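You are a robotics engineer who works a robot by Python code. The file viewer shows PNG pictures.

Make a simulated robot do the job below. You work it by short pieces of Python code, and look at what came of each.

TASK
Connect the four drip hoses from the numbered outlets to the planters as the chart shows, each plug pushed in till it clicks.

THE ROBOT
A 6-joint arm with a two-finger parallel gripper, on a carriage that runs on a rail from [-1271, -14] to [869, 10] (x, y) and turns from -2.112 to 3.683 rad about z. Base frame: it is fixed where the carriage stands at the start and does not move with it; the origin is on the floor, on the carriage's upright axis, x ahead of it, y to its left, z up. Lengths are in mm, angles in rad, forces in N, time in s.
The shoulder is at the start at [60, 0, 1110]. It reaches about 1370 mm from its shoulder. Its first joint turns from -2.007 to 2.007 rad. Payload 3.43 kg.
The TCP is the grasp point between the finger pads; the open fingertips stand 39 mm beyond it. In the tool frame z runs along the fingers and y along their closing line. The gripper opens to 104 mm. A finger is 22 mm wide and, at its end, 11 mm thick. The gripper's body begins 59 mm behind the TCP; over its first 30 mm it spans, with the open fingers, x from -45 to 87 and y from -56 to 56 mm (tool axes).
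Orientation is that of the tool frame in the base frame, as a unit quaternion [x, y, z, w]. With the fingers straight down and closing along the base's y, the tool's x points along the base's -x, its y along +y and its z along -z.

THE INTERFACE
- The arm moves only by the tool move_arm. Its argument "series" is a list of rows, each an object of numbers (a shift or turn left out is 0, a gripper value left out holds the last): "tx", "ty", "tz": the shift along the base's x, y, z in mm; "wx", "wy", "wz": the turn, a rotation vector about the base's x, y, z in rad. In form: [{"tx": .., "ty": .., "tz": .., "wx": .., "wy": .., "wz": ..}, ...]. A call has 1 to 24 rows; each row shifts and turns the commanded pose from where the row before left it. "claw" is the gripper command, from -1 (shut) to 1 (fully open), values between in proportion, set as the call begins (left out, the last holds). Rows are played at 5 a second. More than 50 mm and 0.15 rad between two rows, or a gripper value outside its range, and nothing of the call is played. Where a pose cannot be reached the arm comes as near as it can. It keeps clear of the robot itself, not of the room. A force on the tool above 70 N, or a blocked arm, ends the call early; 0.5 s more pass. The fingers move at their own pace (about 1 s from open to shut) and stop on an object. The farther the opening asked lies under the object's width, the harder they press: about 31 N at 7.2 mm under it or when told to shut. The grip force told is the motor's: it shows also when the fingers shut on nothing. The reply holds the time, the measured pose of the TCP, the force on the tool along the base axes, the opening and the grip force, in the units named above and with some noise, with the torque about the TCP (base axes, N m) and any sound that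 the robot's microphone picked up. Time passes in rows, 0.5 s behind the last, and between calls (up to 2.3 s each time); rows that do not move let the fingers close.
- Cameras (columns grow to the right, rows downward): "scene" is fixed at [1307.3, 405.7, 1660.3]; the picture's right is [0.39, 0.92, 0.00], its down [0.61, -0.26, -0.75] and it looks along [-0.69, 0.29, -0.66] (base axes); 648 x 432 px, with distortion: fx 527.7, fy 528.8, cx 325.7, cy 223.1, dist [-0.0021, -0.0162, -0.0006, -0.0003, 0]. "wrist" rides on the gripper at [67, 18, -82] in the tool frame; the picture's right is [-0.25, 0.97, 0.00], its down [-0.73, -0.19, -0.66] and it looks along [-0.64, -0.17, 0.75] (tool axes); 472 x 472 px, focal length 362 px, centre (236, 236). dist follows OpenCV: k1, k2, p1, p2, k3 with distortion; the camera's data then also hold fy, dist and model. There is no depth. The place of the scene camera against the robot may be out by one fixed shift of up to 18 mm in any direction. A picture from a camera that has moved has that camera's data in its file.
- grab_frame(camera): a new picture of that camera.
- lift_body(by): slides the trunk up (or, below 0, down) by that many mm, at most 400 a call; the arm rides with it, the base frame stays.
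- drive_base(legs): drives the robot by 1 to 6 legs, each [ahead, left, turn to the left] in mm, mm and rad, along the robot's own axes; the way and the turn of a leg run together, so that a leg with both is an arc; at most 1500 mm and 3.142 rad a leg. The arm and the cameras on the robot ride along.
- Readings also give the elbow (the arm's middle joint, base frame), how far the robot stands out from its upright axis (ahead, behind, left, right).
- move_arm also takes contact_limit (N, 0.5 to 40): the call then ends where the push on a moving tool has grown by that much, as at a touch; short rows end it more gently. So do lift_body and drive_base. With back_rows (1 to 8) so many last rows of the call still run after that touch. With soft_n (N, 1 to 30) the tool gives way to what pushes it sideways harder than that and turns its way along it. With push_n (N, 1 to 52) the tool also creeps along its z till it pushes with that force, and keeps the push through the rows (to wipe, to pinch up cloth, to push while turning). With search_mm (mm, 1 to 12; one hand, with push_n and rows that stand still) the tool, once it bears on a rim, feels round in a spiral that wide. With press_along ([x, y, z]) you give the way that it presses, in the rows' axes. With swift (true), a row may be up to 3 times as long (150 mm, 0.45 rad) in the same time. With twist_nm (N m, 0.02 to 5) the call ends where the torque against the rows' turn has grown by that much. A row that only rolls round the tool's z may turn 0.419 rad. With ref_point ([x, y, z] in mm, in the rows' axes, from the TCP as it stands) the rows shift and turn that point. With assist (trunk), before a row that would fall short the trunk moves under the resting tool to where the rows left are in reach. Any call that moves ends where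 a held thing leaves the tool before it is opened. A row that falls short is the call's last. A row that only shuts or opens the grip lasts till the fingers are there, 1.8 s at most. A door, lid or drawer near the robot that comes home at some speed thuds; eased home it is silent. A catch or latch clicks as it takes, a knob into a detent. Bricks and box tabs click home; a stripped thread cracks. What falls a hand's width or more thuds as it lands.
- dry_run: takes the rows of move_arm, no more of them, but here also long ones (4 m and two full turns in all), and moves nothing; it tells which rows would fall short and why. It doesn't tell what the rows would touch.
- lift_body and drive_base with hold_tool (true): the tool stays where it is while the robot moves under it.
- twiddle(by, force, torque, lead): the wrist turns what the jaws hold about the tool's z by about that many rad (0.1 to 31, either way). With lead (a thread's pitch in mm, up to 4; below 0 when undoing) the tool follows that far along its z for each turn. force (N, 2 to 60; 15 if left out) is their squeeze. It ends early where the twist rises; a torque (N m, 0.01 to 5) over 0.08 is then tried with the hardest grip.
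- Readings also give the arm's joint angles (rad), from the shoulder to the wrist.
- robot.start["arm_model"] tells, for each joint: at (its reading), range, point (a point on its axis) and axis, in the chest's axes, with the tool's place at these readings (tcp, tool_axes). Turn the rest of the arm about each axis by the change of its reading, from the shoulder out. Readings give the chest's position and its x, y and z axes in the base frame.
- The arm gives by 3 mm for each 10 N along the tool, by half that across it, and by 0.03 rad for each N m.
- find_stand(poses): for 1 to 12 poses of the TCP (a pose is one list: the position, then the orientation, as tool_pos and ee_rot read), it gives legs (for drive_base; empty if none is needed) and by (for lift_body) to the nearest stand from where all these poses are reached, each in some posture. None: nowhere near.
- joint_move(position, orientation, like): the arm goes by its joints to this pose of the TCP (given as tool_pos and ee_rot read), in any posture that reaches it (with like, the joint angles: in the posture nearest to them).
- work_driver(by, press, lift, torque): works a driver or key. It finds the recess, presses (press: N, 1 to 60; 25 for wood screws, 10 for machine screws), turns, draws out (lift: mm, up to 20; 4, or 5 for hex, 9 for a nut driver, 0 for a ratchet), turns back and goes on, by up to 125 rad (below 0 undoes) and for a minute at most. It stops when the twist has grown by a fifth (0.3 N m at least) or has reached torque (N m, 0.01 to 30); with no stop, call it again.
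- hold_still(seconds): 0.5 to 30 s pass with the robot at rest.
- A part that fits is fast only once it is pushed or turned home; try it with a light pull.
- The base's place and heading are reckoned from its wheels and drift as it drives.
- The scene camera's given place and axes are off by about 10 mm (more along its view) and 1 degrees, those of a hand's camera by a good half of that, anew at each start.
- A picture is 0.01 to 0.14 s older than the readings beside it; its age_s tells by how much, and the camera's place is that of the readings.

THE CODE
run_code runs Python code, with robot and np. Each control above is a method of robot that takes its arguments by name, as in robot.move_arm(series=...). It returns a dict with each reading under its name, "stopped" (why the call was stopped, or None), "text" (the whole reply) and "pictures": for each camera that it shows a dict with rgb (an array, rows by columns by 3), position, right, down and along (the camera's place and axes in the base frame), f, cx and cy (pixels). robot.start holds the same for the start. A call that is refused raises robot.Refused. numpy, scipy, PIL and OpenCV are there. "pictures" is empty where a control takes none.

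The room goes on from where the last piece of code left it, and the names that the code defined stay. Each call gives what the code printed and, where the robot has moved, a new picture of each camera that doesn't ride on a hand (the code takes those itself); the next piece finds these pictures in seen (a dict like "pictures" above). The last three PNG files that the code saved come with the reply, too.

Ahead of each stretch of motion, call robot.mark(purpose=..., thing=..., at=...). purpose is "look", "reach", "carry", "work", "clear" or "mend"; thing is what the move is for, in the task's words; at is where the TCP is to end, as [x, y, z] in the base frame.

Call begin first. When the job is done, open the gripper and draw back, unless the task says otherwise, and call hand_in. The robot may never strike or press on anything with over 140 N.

Request:
begin()

```text
The code runs in /workdir/runs/start0.
time_s: 0.0
tool_pos: [671.6, 251.3, 1090.1]
ee_rot: [0.0, 1.0, 0.0, 0.0]
contact_force: [0.4, 0.0, 0.1]
moment: [-0.02, 0.02, 0.03]
width: 104.1
grip_force: 0.0
joint angles: [-0.389, 0.536, 0.0, 2.086, 0.0, 0.52, 0.389]
elbow: [423.5, 150.7, 1679.1]
trunk travel left (down, up): [-725.0, 265.0]
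robot x, y, heading: [-0.0, 3.6, 0.003]
stands out: [1100.0, 1503.0, 368.0, 247.0]
chest position: [0.1, -1.2, 1109.7]
chest axes: [[1.0, 0.0, 0.0], [0.0, 1.0, 0.0], [0.0, 0.0, 1.0]]
at 0 s; pictures: scene
```

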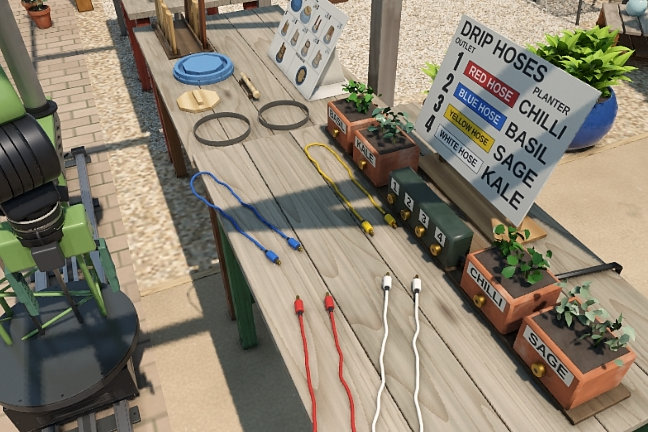

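```python
from PIL import Image
import cv2, json
print(robot.start.keys())
for k,v in robot.start.items():
    if k!='pictures': print(k, v)
s=robot.grab_frame(camera='scene'); w=robot.grab_frame(camera='wrist')
print(s.keys())
S=s['pictures']['scene']; W=w['pictures']['wrist']
for P in (S,W): print({k:v for k,v in P.items() if k!='rgb'})
Image.fromarray(S['rgb']).resize((1944,1296),Image.LANCZOS).save('s.png')
Image.fromarray(W['rgb']).resize((944,944),Image.LANCZOS).save('w.png')
```

```text
dict_keys(['stopped', 'text', 'time_s', 'tool_pos', 'ee_rot', 'contact_force', 'moment', 'width', 'grip_force', 'joint angles', 'elbow', 'trunk travel left (down, up)', 'robot x, y, heading', 'stands out', 'chest position', 'chest axes', 'pictures', 'arm_model'])
stopped None
text time_s: 0.0
tool_pos: [671.6, 251.3, 1090.1]
ee_rot: [0.0, 1.0, 0.0, 0.0]
contact_force: [0.4, 0.0, 0.1]
moment: [-0.02, 0.02, 0.03]
width: 104.1
grip_force: 0.0
joint angles: [-0.389, 0.536, 0.0, 2.086, 0.0, 0.52, 0.389]
elbow: [423.5, 150.7, 1679.1]
trunk travel left (down, up): [-725.0, 265.0]
robot x, y, heading: [-0.0, 3.6, 0.003]
stands out: [1100.0, 1503.0, 368.0, 247.0]
chest position: [0.1, -1.2, 1109.7]
chest axes: [[1.0, 0.0, 0.0], [0.0, 1.0, 0.0], [0.0, 0.0, 1.0]]
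time_s 0.0
tool_pos [671.6, 251.3, 1090.1]
ee_rot [0.0, 1.0, 0.0, 0.0]
contact_force [0.4, 0.0, 0.1]
moment [-0.02, 0.02, 0.03]
width 104.1
grip_force 0.0
joint angles [-0.389, 0.536, 0.0, 2.086, 0.0, 0.52, 0.389]
elbow [423.5, 150.7, 1679.1]
trunk travel left (down, up) [-725.0, 265.0]
robot x, y, heading [-0.0, 3.6, 0.003]
stands out [1100.0, 1503.0, 368.0, 247.0]
chest position [0.1, -1.2, 1109.7]
chest axes [[1.0, 0.0, 0.0], [0.0, 1.0, 0.0], [0.0, 0.0, 1.0]]
arm_model {'at': [-0.38938, 0.53599, 0.0, 2.0848, 0.00017, 0.52063, 0.38921], 'range': [[-1.95477, 1.95477], [-0.31416, 2.70526], [0.0, 0.0], [0.03491, 2.56563], [-2.86234, 2.86234], [-2.00713, 2.00713], [-3.00197, 3.00197]], 'point': [[60.0, 0.0, -100.0], [60.0, 0.0, 0.0], [157.8, 40.1, 178.0], [422.9, 148.9, 569.5], [527.9, 192.0, 464.9], [671.9, 251.1, 193.6], [671.9, 251.1, 123.6]], 'axis': [[0.0, 0.0, -1.0], [-0.3796, 0.9251, 0.0], [0.0, 0.0, 0.0], [-0.3796, 0.9251, 0.0], [0.4602, 0.1889, -0.8675], [-0.3796, 0.9252, 0.0], [0.0, 0.0, -1.0]], 'slides': [False, False, False, False, False, False, False], 'tcp': [671.9, 251.1, -20.9], 'tool_axes': [[-1.0, -0.0001, 0.0], [-0.0001, 1.0, 0.0], [0.0, 0.0, -1.0]]}
dict_keys(['stopped', 'text', 'taken', 'pictures'])
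{'position': array([1307.3,  405.7, 1660.3]), 'right': array([0.3923, 0.9198, 0.    ]), 'down': array([ 0.6084, -0.2595, -0.75  ]), 'along': array([-0.6899,  0.2942, -0.6614]), 'f': 527.7, 'cx': 325.7, 'cy': 223.1, 'fy': 528.8, 'dist': array([-0.0021, -0.0162, -0.0006, -0.0003,  0.    ]), 'model': 'radial', 'age_s': 0.031}
{'position': array([ 604.7,  268.5, 1171.3]), 'right': array([2.525e-01, 9.676e-01, 1.000e-04]), 'down': array([ 0.7296, -0.1905,  0.6568]), 'along': array([ 0.6356, -0.1658, -0.7541]), 'f': 362.0, 'cx': 236.0, 'cy': 236.0, 'age_s': 0.022}
at 0 s; pictures: s.png, w.png
```

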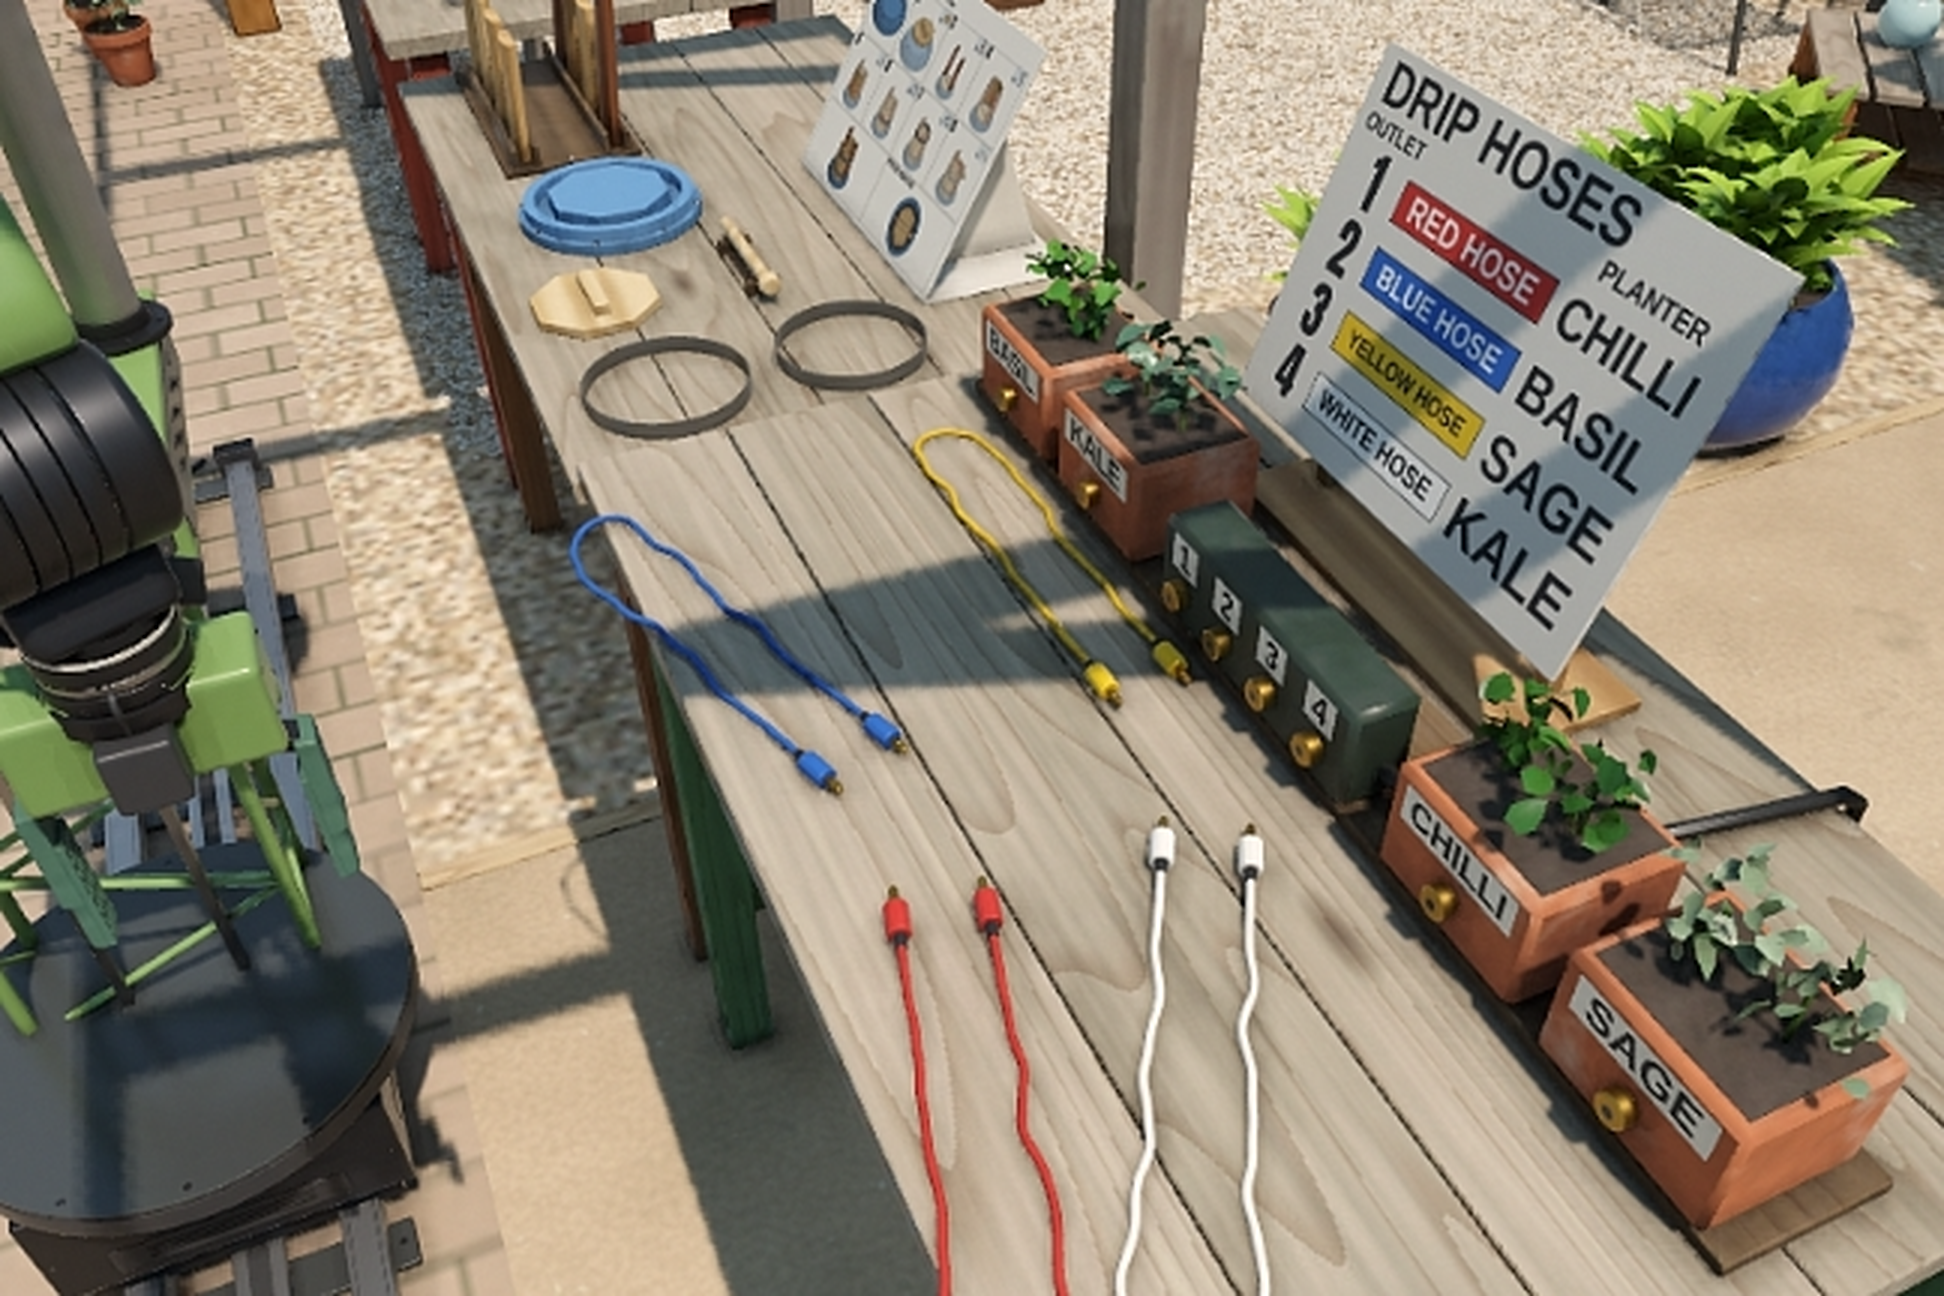

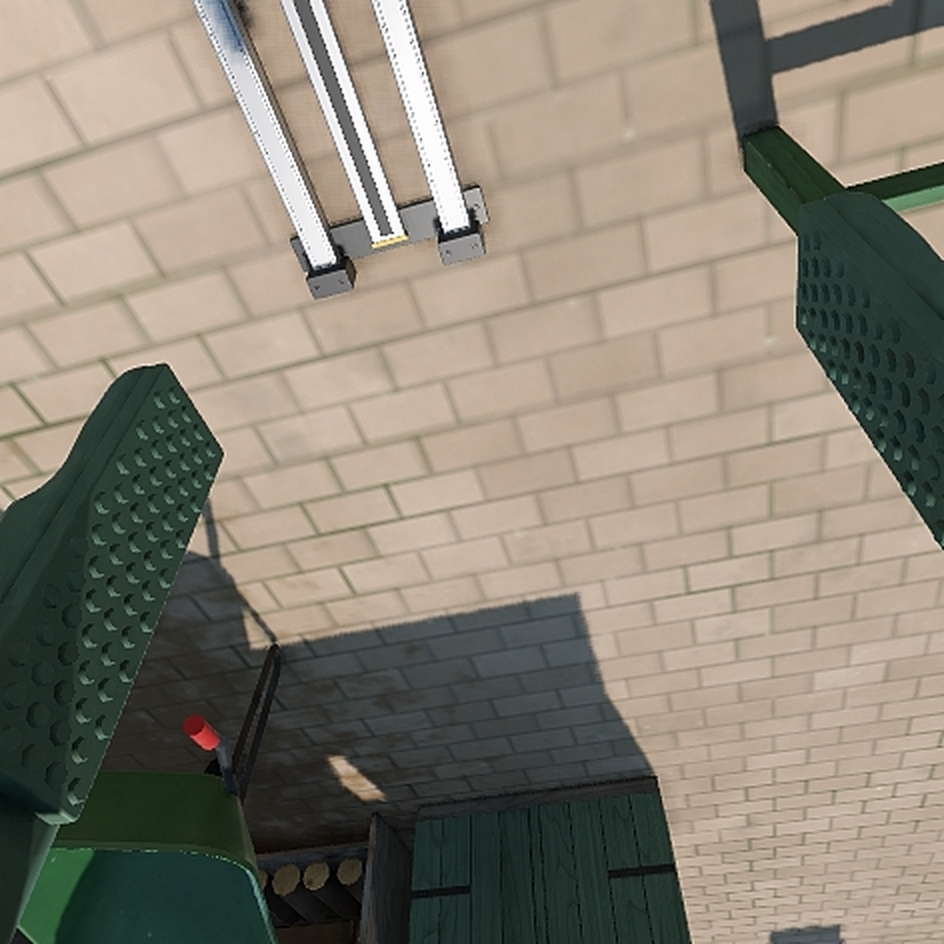

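```python
from scipy.spatial.transform import Rotation as Rot
np.set_printoptions(precision=2,suppress=True,linewidth=150)
def ray(P,u,v):
    fy=P.get('fy',P['f'])
    if 'dist' in P:
        K=np.array([[P['f'],0,P['cx']],[0,fy,P['cy']],[0,0,1.]])
        x,y=cv2.undistortPoints(np.array([[[u,v]]],float),K,np.array(P['dist'],float))[0,0]
    else: x,y=(u-P['cx'])/P['f'],(v-P['cy'])/fy
    d=np.array(P['along'])+x*np.array(P['right'])+y*np.array(P['down'])
    return np.array(P['position'],float),d/np.linalg.norm(d)
def atz(P,u,v,z):
    o,d=ray(P,u,v); return o+d*(z-o[2])/d[2]
def aty(P,u,v,y):
    o,d=ray(P,u,v); return o+d*(y-o[1])/d[1]
def proj(P,X):
    X=np.array(X,float)-P['position']; z=X@P['along']; x=X@P['right']/z; y=X@P['down']/z
    if 'dist' in P:
        k1,k2,p1,p2,k3=P['dist']; r2=x*x+y*y; c=1+k1*r2+k2*r2*r2
        x,y=x*c+2*p1*x*y+p2*(r2+2*x*x), y*c+p1*(r2+2*y*y)+2*p2*x*y
    return np.array([P['cx']+P['f']*x,P['cy']+P.get('fy',P['f'])*y])
def crop(P,u0,v0,u1,v1,sc,name,step=10):
    im=Image.fromarray(P['rgb']).crop((u0,v0,u1,v1)).resize(((u1-u0)*sc,(v1-v0)*sc),Image.BICUBIC)
    im.save(name); return im
# average several scene frames to cut the grain
fr=[robot.grab_frame(camera='scene')['pictures']['scene']['rgb'].astype(float) for i in range(8)]
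S0=dict(S); S0['rgb']=np.mean(fr,0).round().astype(np.uint8)
print('leg foot',atz(S0,745/3,1045/3,0), atz(S0,540/3,530/3,0))
for z in (700,750,800,850,900):
    print(z,'edge',atz(S0,580/3,468/3,z),atz(S0,930/3,1296/3,z),'blue',atz(S0,818/3,770/3,z))
print(proj(S0,[671.6,251.3+57,1090-39])*3,proj(S0,[671.6,251.3-57,1090-39])*3)
crop(S0,310,90,490,290,7,'a.png'); crop(S0,440,220,648,432,6,'b.png'); crop(S0,250,210,440,340,7,'c.png')
```

```text
leg foot [113.71 599.23   0.  ] [-1066.71   581.41     0.  ]
700 edge [-160.37  569.22  700.  ] [845.37 570.26 700.  ] blue [371.81 656.65 700.  ]
750 edge [-83.96 560.71 750.  ] [869.42 561.69 750.  ] blue [420.52 643.59 750.  ]
800 edge [ -7.54 552.19 800.  ] [893.47 553.12 800.  ] blue [469.23 630.52 800.  ]
850 edge [ 68.88 543.68 850.  ] [917.52 544.56 850.  ] blue [517.93 617.45 850.  ]
900 edge [145.3  535.16 900.  ] [941.57 535.99 900.  ] blue [566.64 604.39 900.  ]
[317.44 855.31] [ 77.71 922.9 ]
at 0 s; pictures: a.png, b.png, c.png
```

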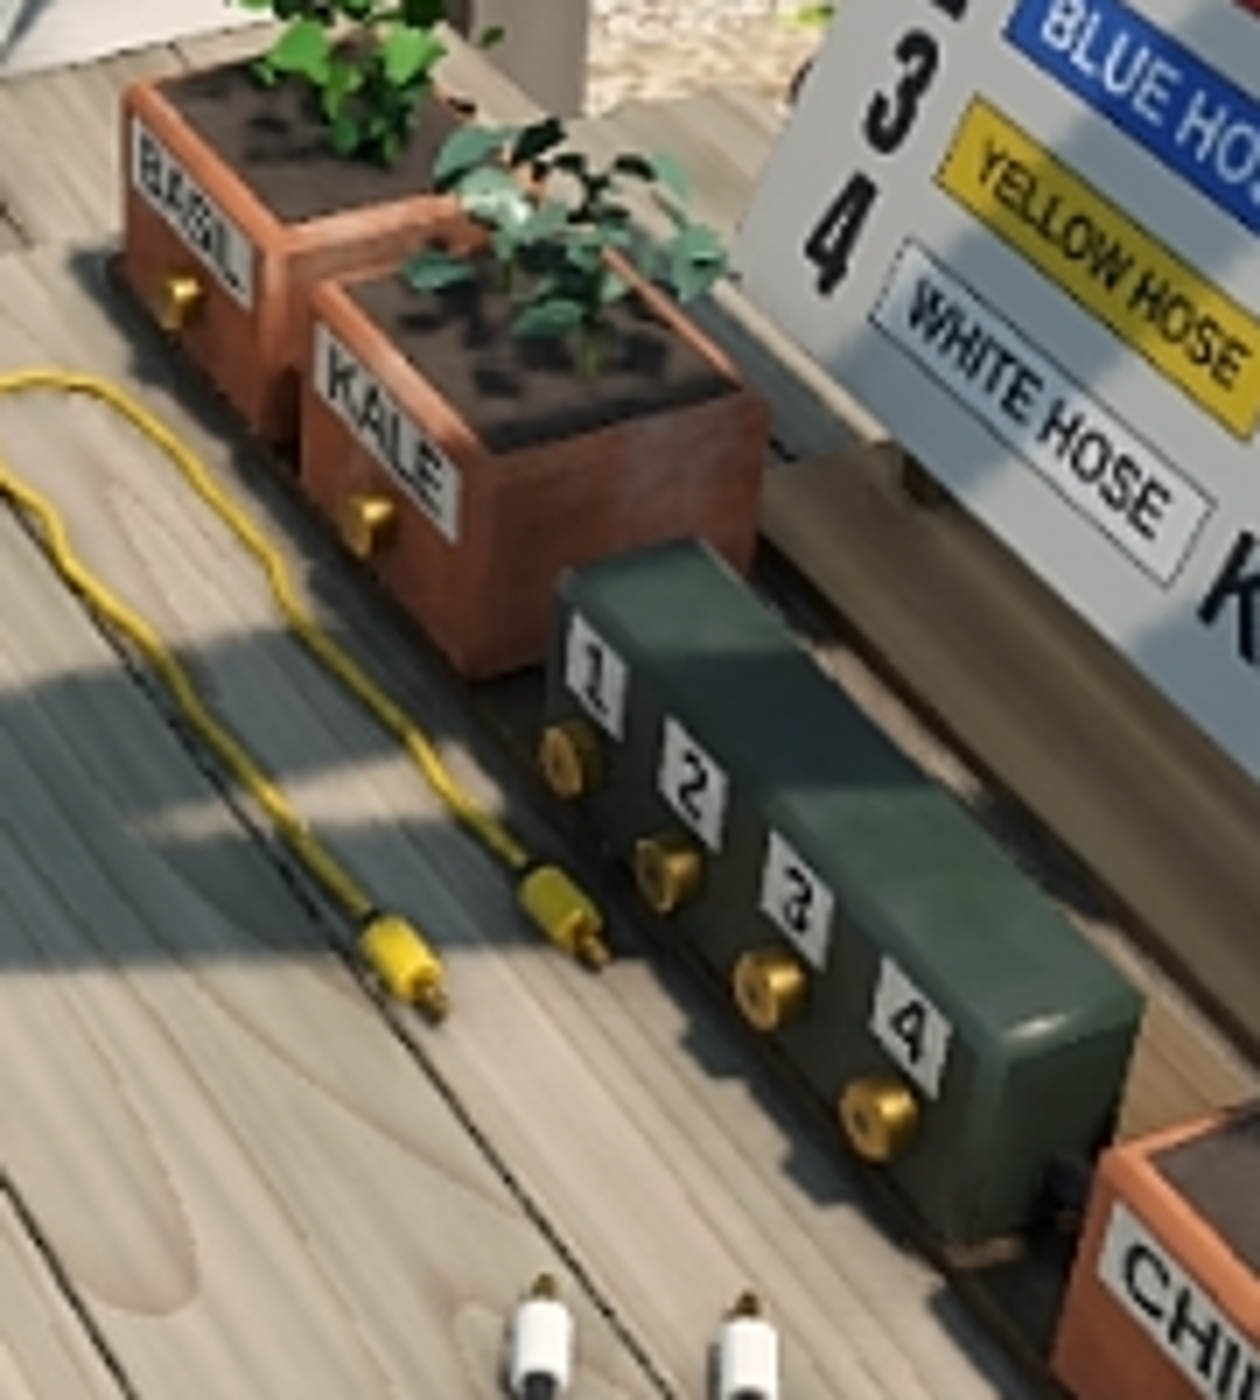

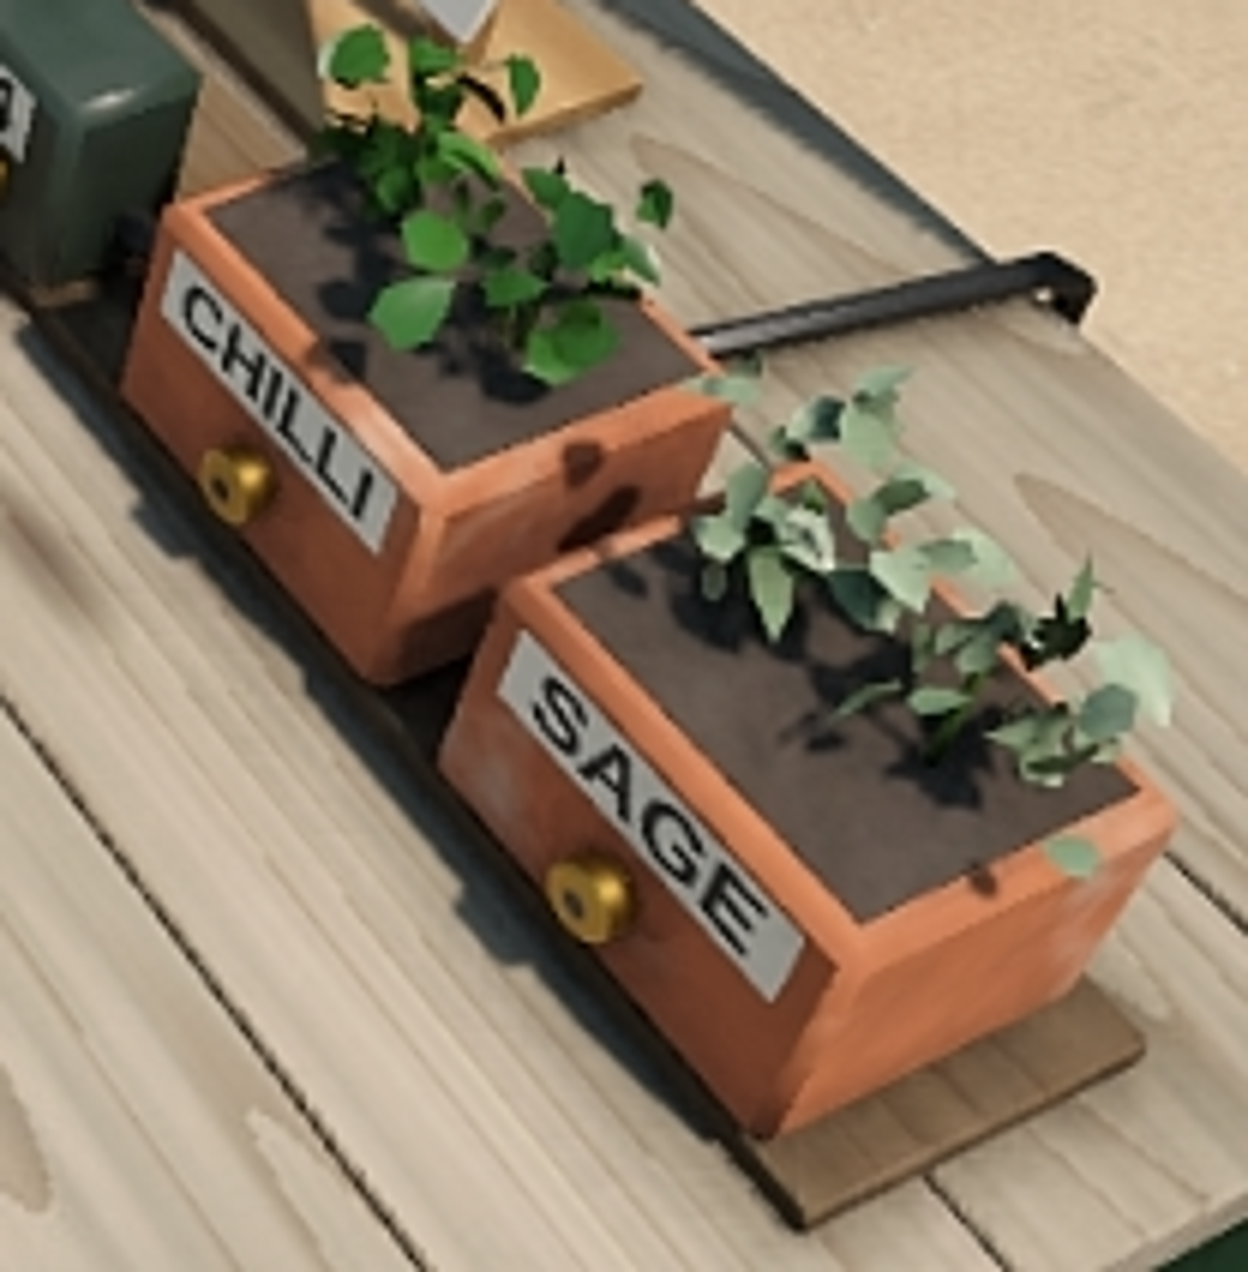

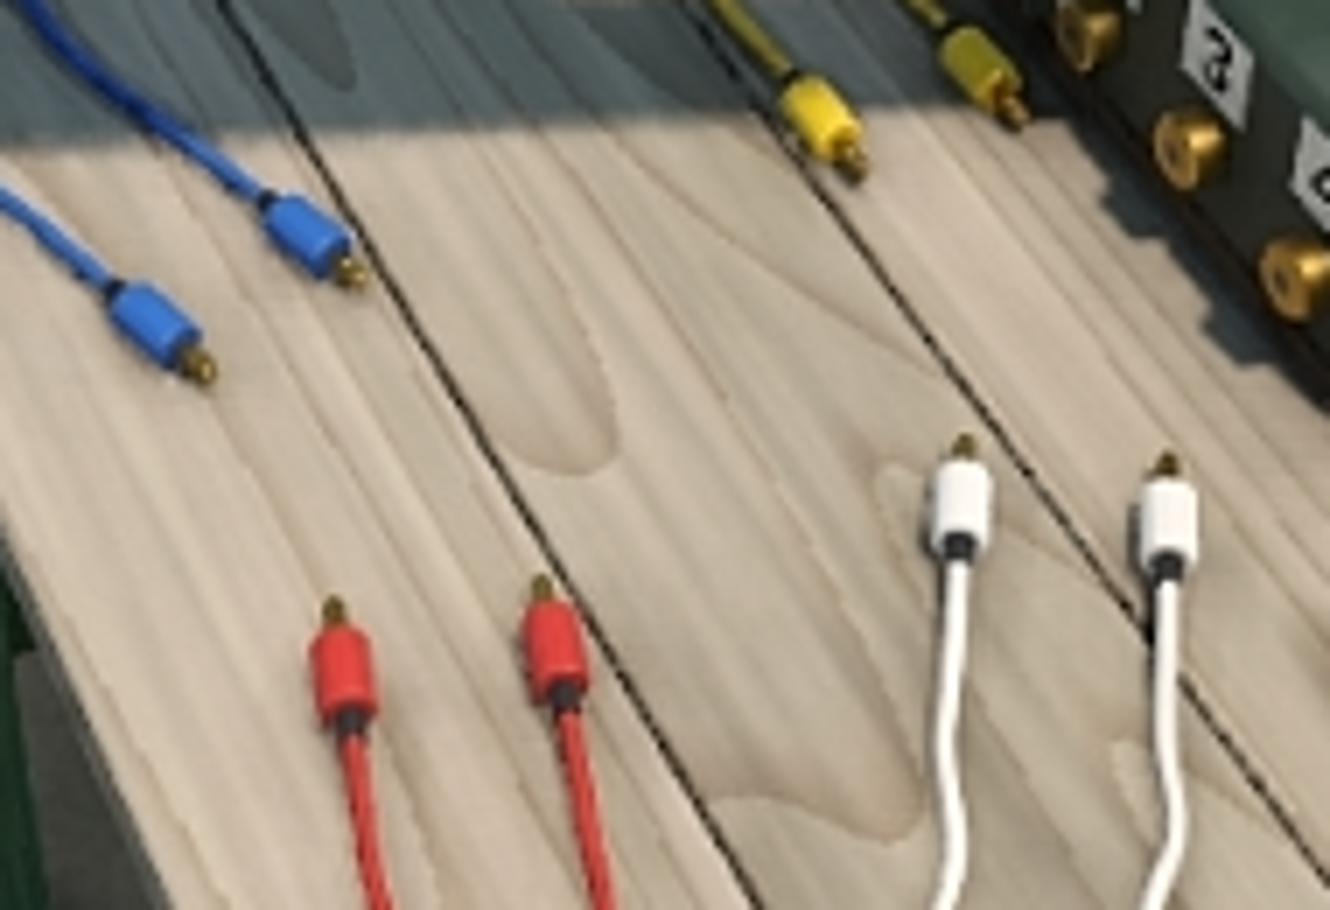

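```python
plugpx={'b1':((115,290),(205,372)),'b2':((265,203),(357,278)),'y1':((788,75),(858,172)),'y2':((950,32),(1018,120)),
'r1':((352,725),(333,603)),'r2':((566,700),(541,580)),'w1':((958,552),(965,440)),'w2':((1166,572),(1169,458))}
plugpx={k:[(250+p[0]/7-.5,210+p[1]/7-.5) for p in v] for k,v in plugpx.items()}
sockpx={'basil':(310+174/7,90+305/7),'kale':(310+360/7,90+528/7),'1':(310+560/7,90+762/7),'2':(310+655/7,90+873/7),'3':(310+756/7,90+990/7),'4':(310+866/7,90+1120/7),'chilli':(440+221/6,220+490/6),'sage':(440+575/6,220+903/6)}
sockpx={k:(v[0]-.5,v[1]-.5) for k,v in sockpx.items()}
for T in (820,):
  for k,(a,b) in plugpx.items():
    A,B=atz(S0,*a,T+9),atz(S0,*b,T+9); d=B-A
    print(k,A,B,np.linalg.norm(d).round(1),np.degrees(np.arctan2(d[1],d[0])).round(1))
  print('board corners',atz(S0,440+803/6,220+1228/6,T),atz(S0,440+1145/6,220+1052/6,T),atz(S0,310+105/7,90+285/7,T))
  for k,v in sockpx.items(): print(k,atz(S0,*v,T+50),atz(S0,*v,T+40))
  print('sage bottom',atz(S0,440+765/6,220+1138/6,T+10), atz(S0,440+440/6,220+775/6,T+10))
  y=atz(S0,440+765/6,220+1138/6,T+10)[1]
  print('sage top',aty(S0,440+845/6,220+955/6,y))
  print('blue loop',atz(S0,590/3,520/3,T),'yellow loop',atz(S0,940/3,432/3,T))
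```

```text
b1 [474.3  614.88 829.  ] [520.28 629.33 829.  ] 48.2 17.5
b2 [454.78 673.14 829.  ] [499.63 688.33 829.  ] 47.4 18.7
y1 [464.78 859.75 829.  ] [517.96 859.62 829.  ] 53.2 -0.1
y2 [466.47 921.42 829.  ] [516.03 921.05 829.  ] 49.6 -0.4
r1 [669.26 621.53 829.  ] [624.59 632.68 829.  ] 46.0 166.0
r2 [684.88 681.3  829.  ] [640.44 692.52 829.  ] 45.8 165.8
w1 [679.21 811.35 829.  ] [639.62 834.85 829.  ] 46.0 149.3
w2 [710.45 864.46 829.  ] [670.82 888.77 829.  ] 46.5 148.5
board corners [1066.52  963.01  820.  ] [1064.04 1094.73  820.  ] [ 45.13 941.68 820.  ]
basil [141.97 929.07 870.  ] [127.23 935.69 860.  ]
kale [309.88 930.12 870.  ] [297.26 936.76 860.  ]
1 [460.7  932.59 870.  ] [449.99 939.25 860.  ]
2 [524.57 933.67 870.  ] [514.67 940.35 860.  ]
3 [587.39 934.98 870.  ] [578.28 941.68 860.  ]
4 [651.94 935.72 870.  ] [643.65 942.43 860.  ]
chilli [808.   936.45 870.  ] [801.68 943.16 860.  ]
sage [976.49 939.78 870.  ] [972.3  946.53 860.  ]
sage bottom [1043.94  965.69  830.  ] [907.36 958.67 830.  ]
sage top [1037.72  965.69  914.54]
blue loop [108.33 539.   820.  ] yellow loop [ 98.53 882.22 820.  ]
at 0 s; pictures: none, as the robot has not moved
```

```python
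def Rpsi(psi,tilt=0):
    # tool pointing down, tool -x heading psi (deg); tilt>0: fingers lean forward
    R0=Rot.from_quat([0,1,0,0])
    return Rot.from_euler('z',psi,degrees=True)*Rot.from_euler('y',-tilt,degrees=True)*R0
poses=[list(p)+list(Rpsi(a).as_quat()) for p,a in [((130,920,895),90),((975,930,895),90),((660,823,860),149),((650,625,860),166),((495,620,860),18),((490,920,860),0),((975,850,1000),90),((130,850,1000),90)]]
r=robot.find_stand(poses=[[float(x) for x in p] for p in poses]); print(r['text'])
```

```text
legs: None
by: None
at 0 s; pictures: scene
```

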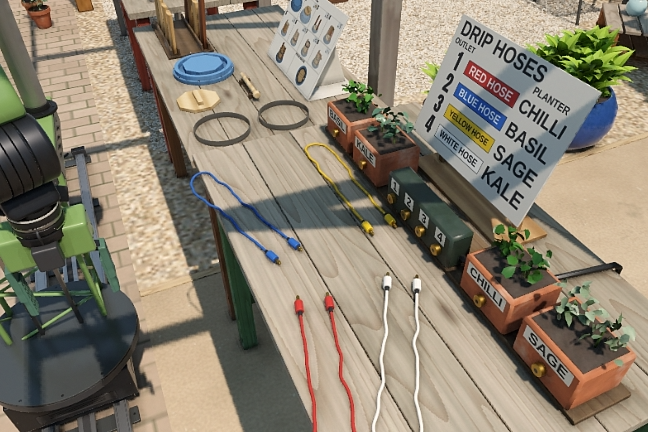

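```python
from scipy.optimize import least_squares
AM=robot.start['arm_model']
def fk(q,base=(0,0,0),zc=1109.7):
    R=np.array(AM['tool_axes']).T.astype(float); p=np.array(AM['tcp'],float)
    for i in range(6,-1,-1):
        ax=np.array(AM['axis'][i],float)
        if np.linalg.norm(ax)<.5: continue
        r=Rot.from_rotvec(ax/np.linalg.norm(ax)*(q[i]-AM['at'][i])).as_matrix(); c=np.array(AM['point'][i],float)
        p=c+r@(p-c); R=r@R
    B=Rot.from_euler('z',base[2]).as_matrix()
    return B@p+np.array([base[0],base[1],zc]),B@R
def ik(p,R,base,zc=1109.7,q0=None):
    idx=[0,1,3,4,5,6]; lo=[AM['range'][i][0] for i in idx]; hi=[AM['range'][i][1] for i in idx]
    def f(x):
        q=np.zeros(7); q[idx]=x; P,M=fk(q,base,zc)
        return np.r_[P-p,300*Rot.from_matrix(M@R.as_matrix().T).as_rotvec()]
    az=np.arctan2(p[1]-base[1],p[0]-base[0])-base[2]
    x0=np.array([np.clip(-az,-1.9,1.9),.8,1.6,0,.7,0]) if q0 is None else q0
    s=least_squares(f,x0,bounds=(lo,hi)); return s.x,np.linalg.norm(s.fun)
for b in [(560,6,1.2)]:
    for p in poses: print(p[:3],*ik(np.array(p[:3],float),Rot.from_quat(p[3:]),b))
for ps in ([0],[1],[2],[0,1],[1,2,3]):
    print(ps,robot.find_stand(poses=[[float(x) for x in poses[i]] for i in ps])['text'].replace('\n',' '))
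```

```text
[130, 920, 895] [-0.86  1.05  1.34  0.    0.75  0.48] 7.255069389232493e-12
[975, 930, 895] [ 0.05  1.03  1.39  0.    0.72 -0.43] 1.8347909456727454e-12
[660, 823, 860] [-0.27  0.91  1.9   0.    0.33 -1.13] 2.5577235727020796e-13
[650, 625, 860] [-0.25  0.84  2.35 -0.   -0.05 -1.45] 1.8687539809914792e-13
[495, 620, 860] [-0.52  0.84  2.36 -0.   -0.06  1.41] 1.4080121464974872e-13
[490, 920, 860] [-0.48  0.98  1.65  0.    0.51  1.68] 1.630452004992746e-13
[975, 850, 1000] [ 0.09  0.84  1.59  0.    0.71 -0.46] 1.3279815670351022e-13
[130, 850, 1000] [-0.89  0.87  1.51  0.    0.76  0.52] 1.858985291269596e-13
[0] legs: [] by: 0.0
[1] legs: [[739.2, 8.1, 0.0]] by: 0.0
[2] legs: [[214.3, 2.3, 0.0]] by: 0.0
[0, 1] legs: [[739.2, 8.1, 0.0], [0.0, 0.0, 1.047]] by: 0.0
[1, 2, 3] legs: [[590.1, 6.5, 0.0]] by: 0.0
at 0 s; pictures: scene
```

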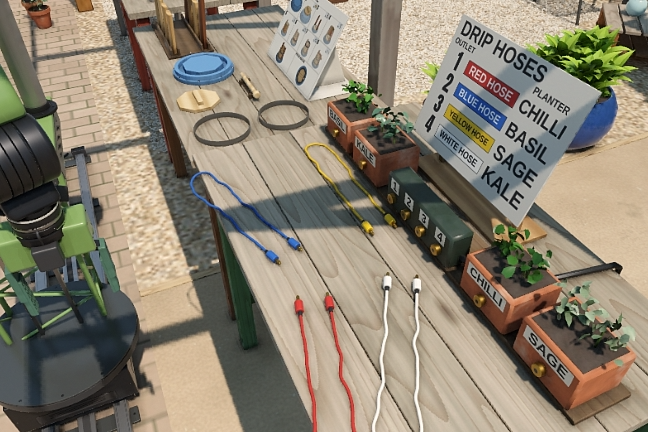

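```python
for zc in (1000,900,850):
    print(zc)
    for p in poses: print(p[:3],*ik(np.array(p[:3],float),Rot.from_quat(p[3:]),(560,6,1.2),zc))
```

```text
1000
[130, 920, 895] [-0.86  0.94  1.32  0.    0.88  0.48] 2.416071443793025e-13
[975, 930, 895] [ 0.05  0.92  1.37  0.    0.85 -0.43] 1.6459927962970062e-13
[660, 823, 860] [-0.27  0.77  1.9   0.    0.47 -1.13] 1.6429940048310178e-12
[650, 625, 860] [-0.25  0.65  2.35  0.    0.15 -1.45] 1.2388183214701463e-12
[495, 620, 860] [-0.52  0.65  2.35  0.    0.14  1.41] 1.397260141991128e-12
[490, 920, 860] [-0.48  0.86  1.65  0.    0.64  1.68] 2.5472790111762846e-13
[975, 850, 1000] [ 0.09  0.74  1.53  0.    0.87 -0.46] 1.2157788874723528e-13
[130, 850, 1000] [-0.89  0.78  1.45  0.    0.91  0.52] 3.486116621060798e-13
900
[130, 920, 895] [-0.86  0.86  1.26  0.    1.01  0.48] 1.809553452306481e-11
[975, 930, 895] [ 0.05  0.84  1.32  0.    0.98 -0.43] 3.4798831163395563e-13
[660, 823, 860] [-0.27  0.65  1.86  0.    0.63 -1.13] 3.5748713626322724e-13
[650, 625, 860] [-0.25  0.48  2.3   0.    0.36 -1.45] 1.668174151213903e-13
[495, 620, 860] [-0.52  0.48  2.3   0.    0.35  1.41] 1.1733449306809882e-13
[490, 920, 860] [-0.48  0.76  1.61  0.    0.78  1.68] 1.6152832351502878e-13
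[975, 850, 1000] [ 0.09  0.67  1.45  0.    1.03 -0.46] 3.5476864315755146e-13
[130, 850, 1000] [-0.89  0.71  1.37  0.    1.07  0.52] 4.801673829552059e-12
850
[130, 920, 895] [-0.86  0.83  1.22  0.    1.09  0.48] 4.748574928416201e-13
[975, 930, 895] [ 0.05  0.8   1.28  0.    1.06 -0.43] 2.1144625659251557e-11
[660, 823, 860] [-0.27  0.6   1.83  0.    0.71 -1.13] 1.2439414022775838e-13
[650, 625, 860] [-0.25  0.41  2.26  0.    0.47 -1.45] 8.161039753232977e-13
[495, 620, 860] [-0.52  0.41  2.27  0.    0.47  1.41] 2.4309727423166772e-12
[490, 920, 860] [-0.48  0.71  1.58  0.    0.85  1.68] 2.0120050333502613e-13
[975, 850, 1000] [ 0.09  0.64  1.39  0.    1.11 -0.46] 3.7321556119317485e-13
[130, 850, 1000] [-0.89  0.68  1.31  0.    1.15  0.52] 1.7407153753098713e-13
at 0 s; pictures: none, as the robot has not moved
```

```python
views={}
def snap(name,n=3,scale=2):
    ps=[robot.grab_frame(camera='wrist')['pictures']['wrist'] for i in range(n)]
    P=dict(ps[-1]); P['rgb']=np.mean([p['rgb'].astype(float) for p in ps],0).round().astype(np.uint8)
    for k in ('position','right','down','along'): P[k]=np.mean([p[k] for p in ps],0)
    views[name]=P
    Image.fromarray(P['rgb']).resize((472*scale,472*scale),Image.LANCZOS).save(name+'.png')
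    return P
robot.mark(purpose='reach',thing='white hose plug',at=[600,720,1090])
r=robot.drive_base(legs=[[600,6,1.2]]); print(r['text']); last=r
snap('v1');
```

```text
time_s: 3.8
tool_pos: [479.6, 721.6, 1088.5]
ee_rot: [-0.562, 0.827, 0.0, 0.0]
contact_force: [0.4, 0.5, -0.2]
moment: [-0.01, 0.0, -0.02]
width: 104.1
grip_force: 0.2
joint angles: [-0.389, 0.536, 0.0, 2.086, 0.0, 0.52, 0.389]
elbow: [481.5, 451.4, 1677.9]
trunk travel left (down, up): [-725.0, 265.0]
robot x, y, heading: [464.0, 3.4, 1.194]
stands out: [744.0, 869.0, 1871.0, 638.0]
chest position: [466.0, 4.8, 1109.7]
chest axes: [[0.3684, 0.9297, -0.0001], [-0.9297, 0.3684, -0.0001], [0.0, 0.0001, 1.0]]
cut short: leg 1
at 4 s; pictures: scene, v1.png
```

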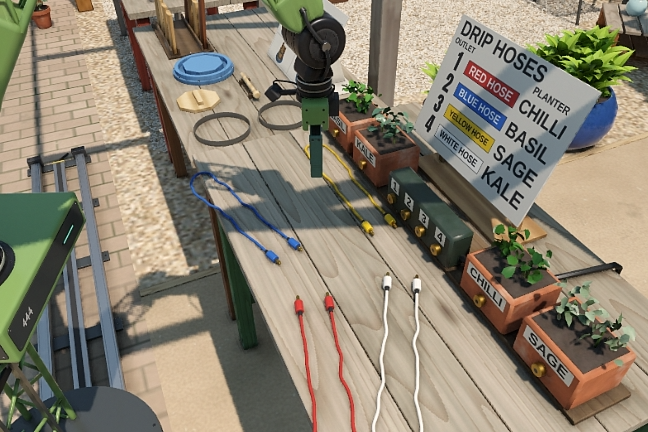

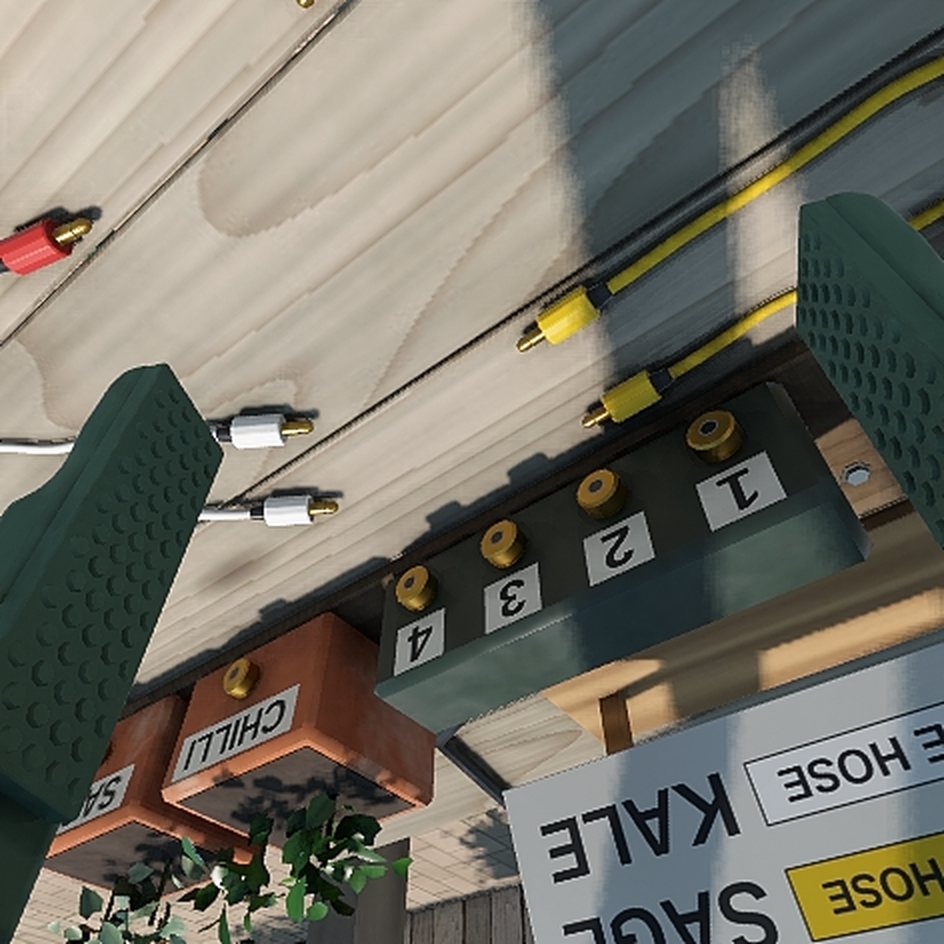

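```python
def tri(rays):
    A=np.zeros((3,3)); b=np.zeros(3)
    for o,d in rays:
        M=np.eye(3)-np.outer(d,d); A+=M; b+=M@o
    X=np.linalg.solve(A,b)
    return X,[round(float(np.linalg.norm(np.cross(X-o,d))),1) for o,d in rays]
V=views['v1']
h=lambda u,v:(u/2-.5,v/2-.5)
m={'1':h(709,428),'2':h(595,487),'3':h(496,539),'4':h(409,583),'chilli':h(234,675)}
for k in m: print(k,*tri([ray(S0,*sockpx[k]),ray(V,*m[k])]))
m={'y1':h(519,347),'y2':h(585,422),'w1':h(311,427),'w2':h(337,508),'r2':h(90,225)}
for k in m: print(k,*tri([ray(S0,*plugpx[k][1]),ray(V,*m[k])]))
for p in poses: print(p[:3],*ik(np.array(p[:3],float),Rot.from_quat(p[3:]),(466,5,1.194),960))
crop(V,180,130,400,330,6,'a.png'); crop(V,90,180,200,290,10,'b.png')
```

```text
1 [474.76 921.59 880.65] [3.3, 3.3]
2 [540.76 920.29 883.73] [3.5, 3.5]
3 [605.27 919.25 886.92] [3.7, 3.7]
4 [669.12 919.05 887.87] [3.9, 3.9]
chilli [823.12 918.17 891.68] [3.1, 3.1]
y1 [536.81 844.72 846.74] [4.6, 4.6]
y2 [533.99 906.65 845.62] [3.5, 3.5]
w1 [658.68 817.58 850.65] [5.4, 5.4]
w2 [689.62 870.8  851.16] [4.4, 4.4]
r2 [657.77 677.16 851.47] [7.5, 7.5]
[130, 920, 895] [-0.77  0.86  1.43  0.    0.86  0.39] 1.3679094659394474e-13
[975, 930, 895] [ 0.13  0.95  1.21  0.    0.98 -0.51] 3.2494478361898197e-13
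[660, 823, 860] [-0.15  0.74  1.85  0.    0.56 -1.25] 1.1970777232754704e-13
[650, 625, 860] [-0.1   0.59  2.29  0.    0.26 -1.61] 2.596689661000045e-13
[495, 620, 860] [-0.36  0.58  2.35  0.    0.22  1.24] 3.675940002264134e-13
[490, 920, 860] [-0.37  0.81  1.65  0.    0.68  1.57] 1.5366550045008613e-13
[975, 850, 1000] [ 0.18  0.77  1.37  0.    1.   -0.55] 3.177986019476717e-12
[130, 850, 1000] [-0.8   0.69  1.54  0.    0.91  0.43] 2.542762509982055e-13
at 4 s; pictures: a.png, b.png
```

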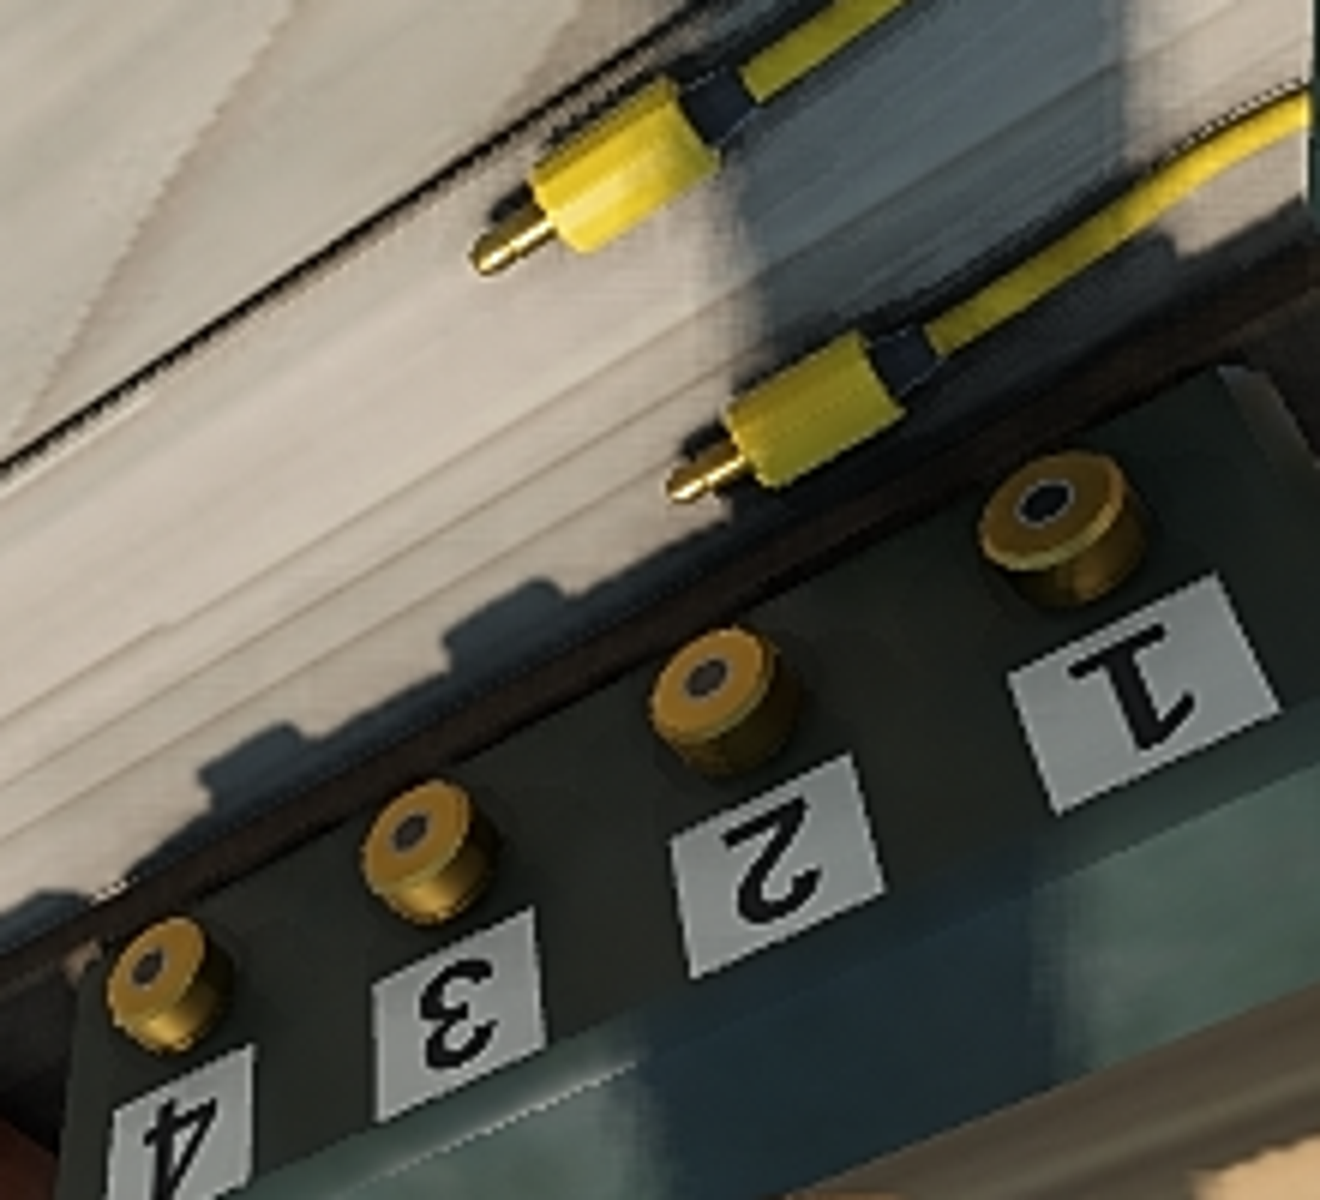

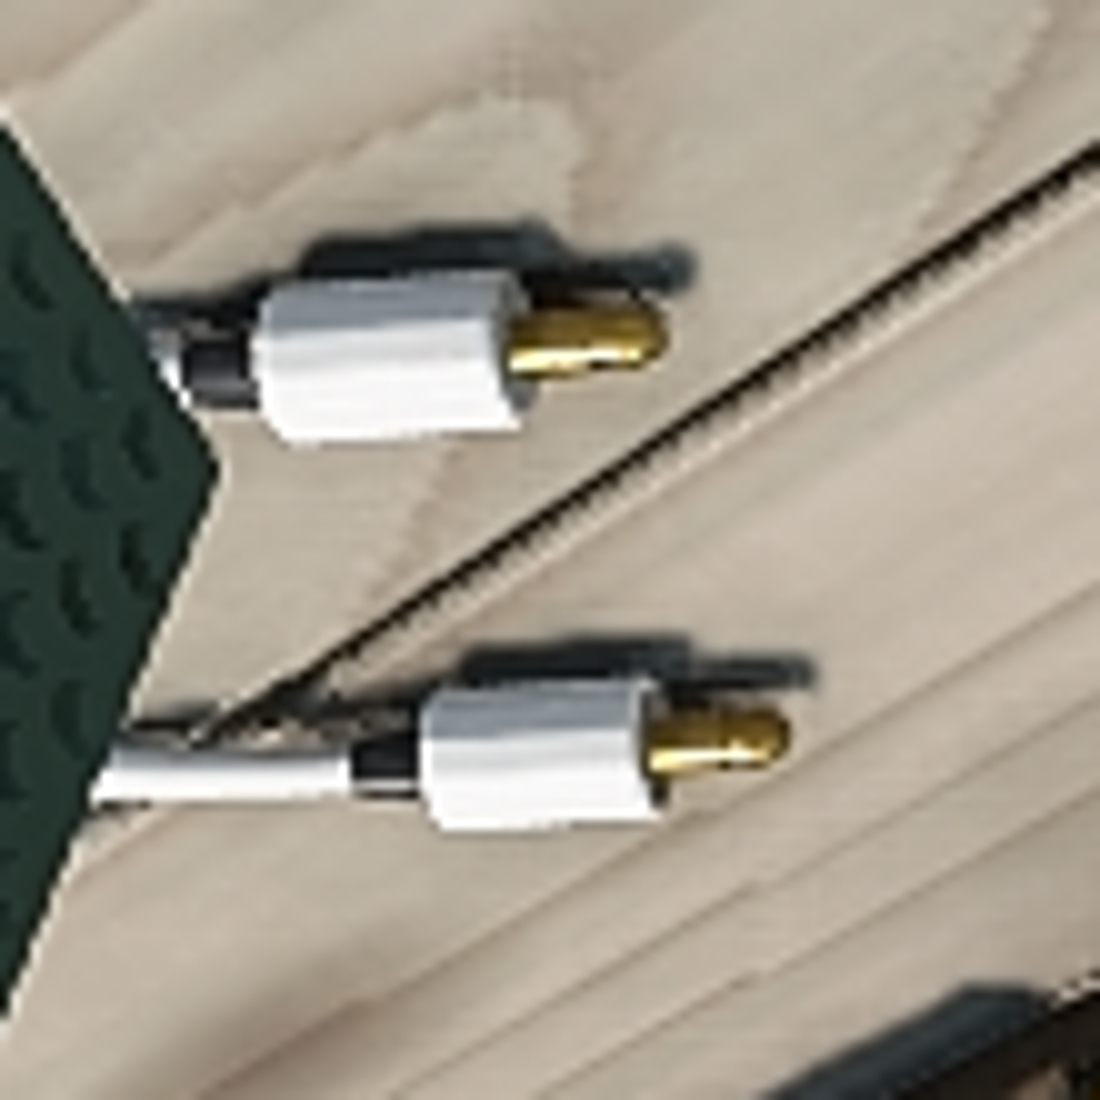

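```python
def cur():
    return np.array(last['tool_pos'],float),Rot.from_quat(last['ee_rot'])
def tagpose(name):
    views[name]['tp'],views[name]['tR']=cur()
tagpose('v1')
p,R=cur()
for x in (11,-11):
    for y in (52,-52):
        print(x,y,(proj(V,p+R.apply([x,y,39]))+.5)*2)
print(R.inv().apply(V['position']-p), R.inv().apply(V['along']))
print(repr(last['tool_pos']),repr(last['ee_rot']))
robot.mark(purpose='reach',thing='white hose plug',at=[480,722,978])
last=robot.lift_body(by=-110); print(last['text'])
snap('v2'); tagpose('v2')
```

```text
11 52 [754.26 193.63]
11 -52 [190.47 332.86]
-11 52 [755.03 309.06]
-11 -52 [243.07 422.25]
[ 65.54  18.04 -82.4 ] [-0.64 -0.17  0.75]
[479.6, 721.6, 1088.5] [-0.562, 0.827, 0.0, 0.0]
time_s: 5.7
tool_pos: [478.6, 723.0, 978.0]
ee_rot: [-0.562, 0.827, 0.0, 0.0]
contact_force: [0.2, -0.3, 0.5]
moment: [0.04, -0.01, -0.01]
width: 104.1
grip_force: 0.1
joint angles: [-0.389, 0.538, 0.0, 2.086, 0.0, 0.518, 0.389]
elbow: [481.7, 453.4, 1571.1]
trunk travel left (down, up): [-615.0, 375.0]
robot x, y, heading: [464.1, 3.4, 1.194]
stands out: [743.0, 869.0, 1871.0, 638.0]
chest position: [464.8, 5.3, 1000.5]
chest axes: [[0.3682, 0.9298, -0.0001], [-0.9298, 0.3682, 0.0], [0.0, 0.0001, 1.0]]
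at 6 s; pictures: scene, v2.png
```

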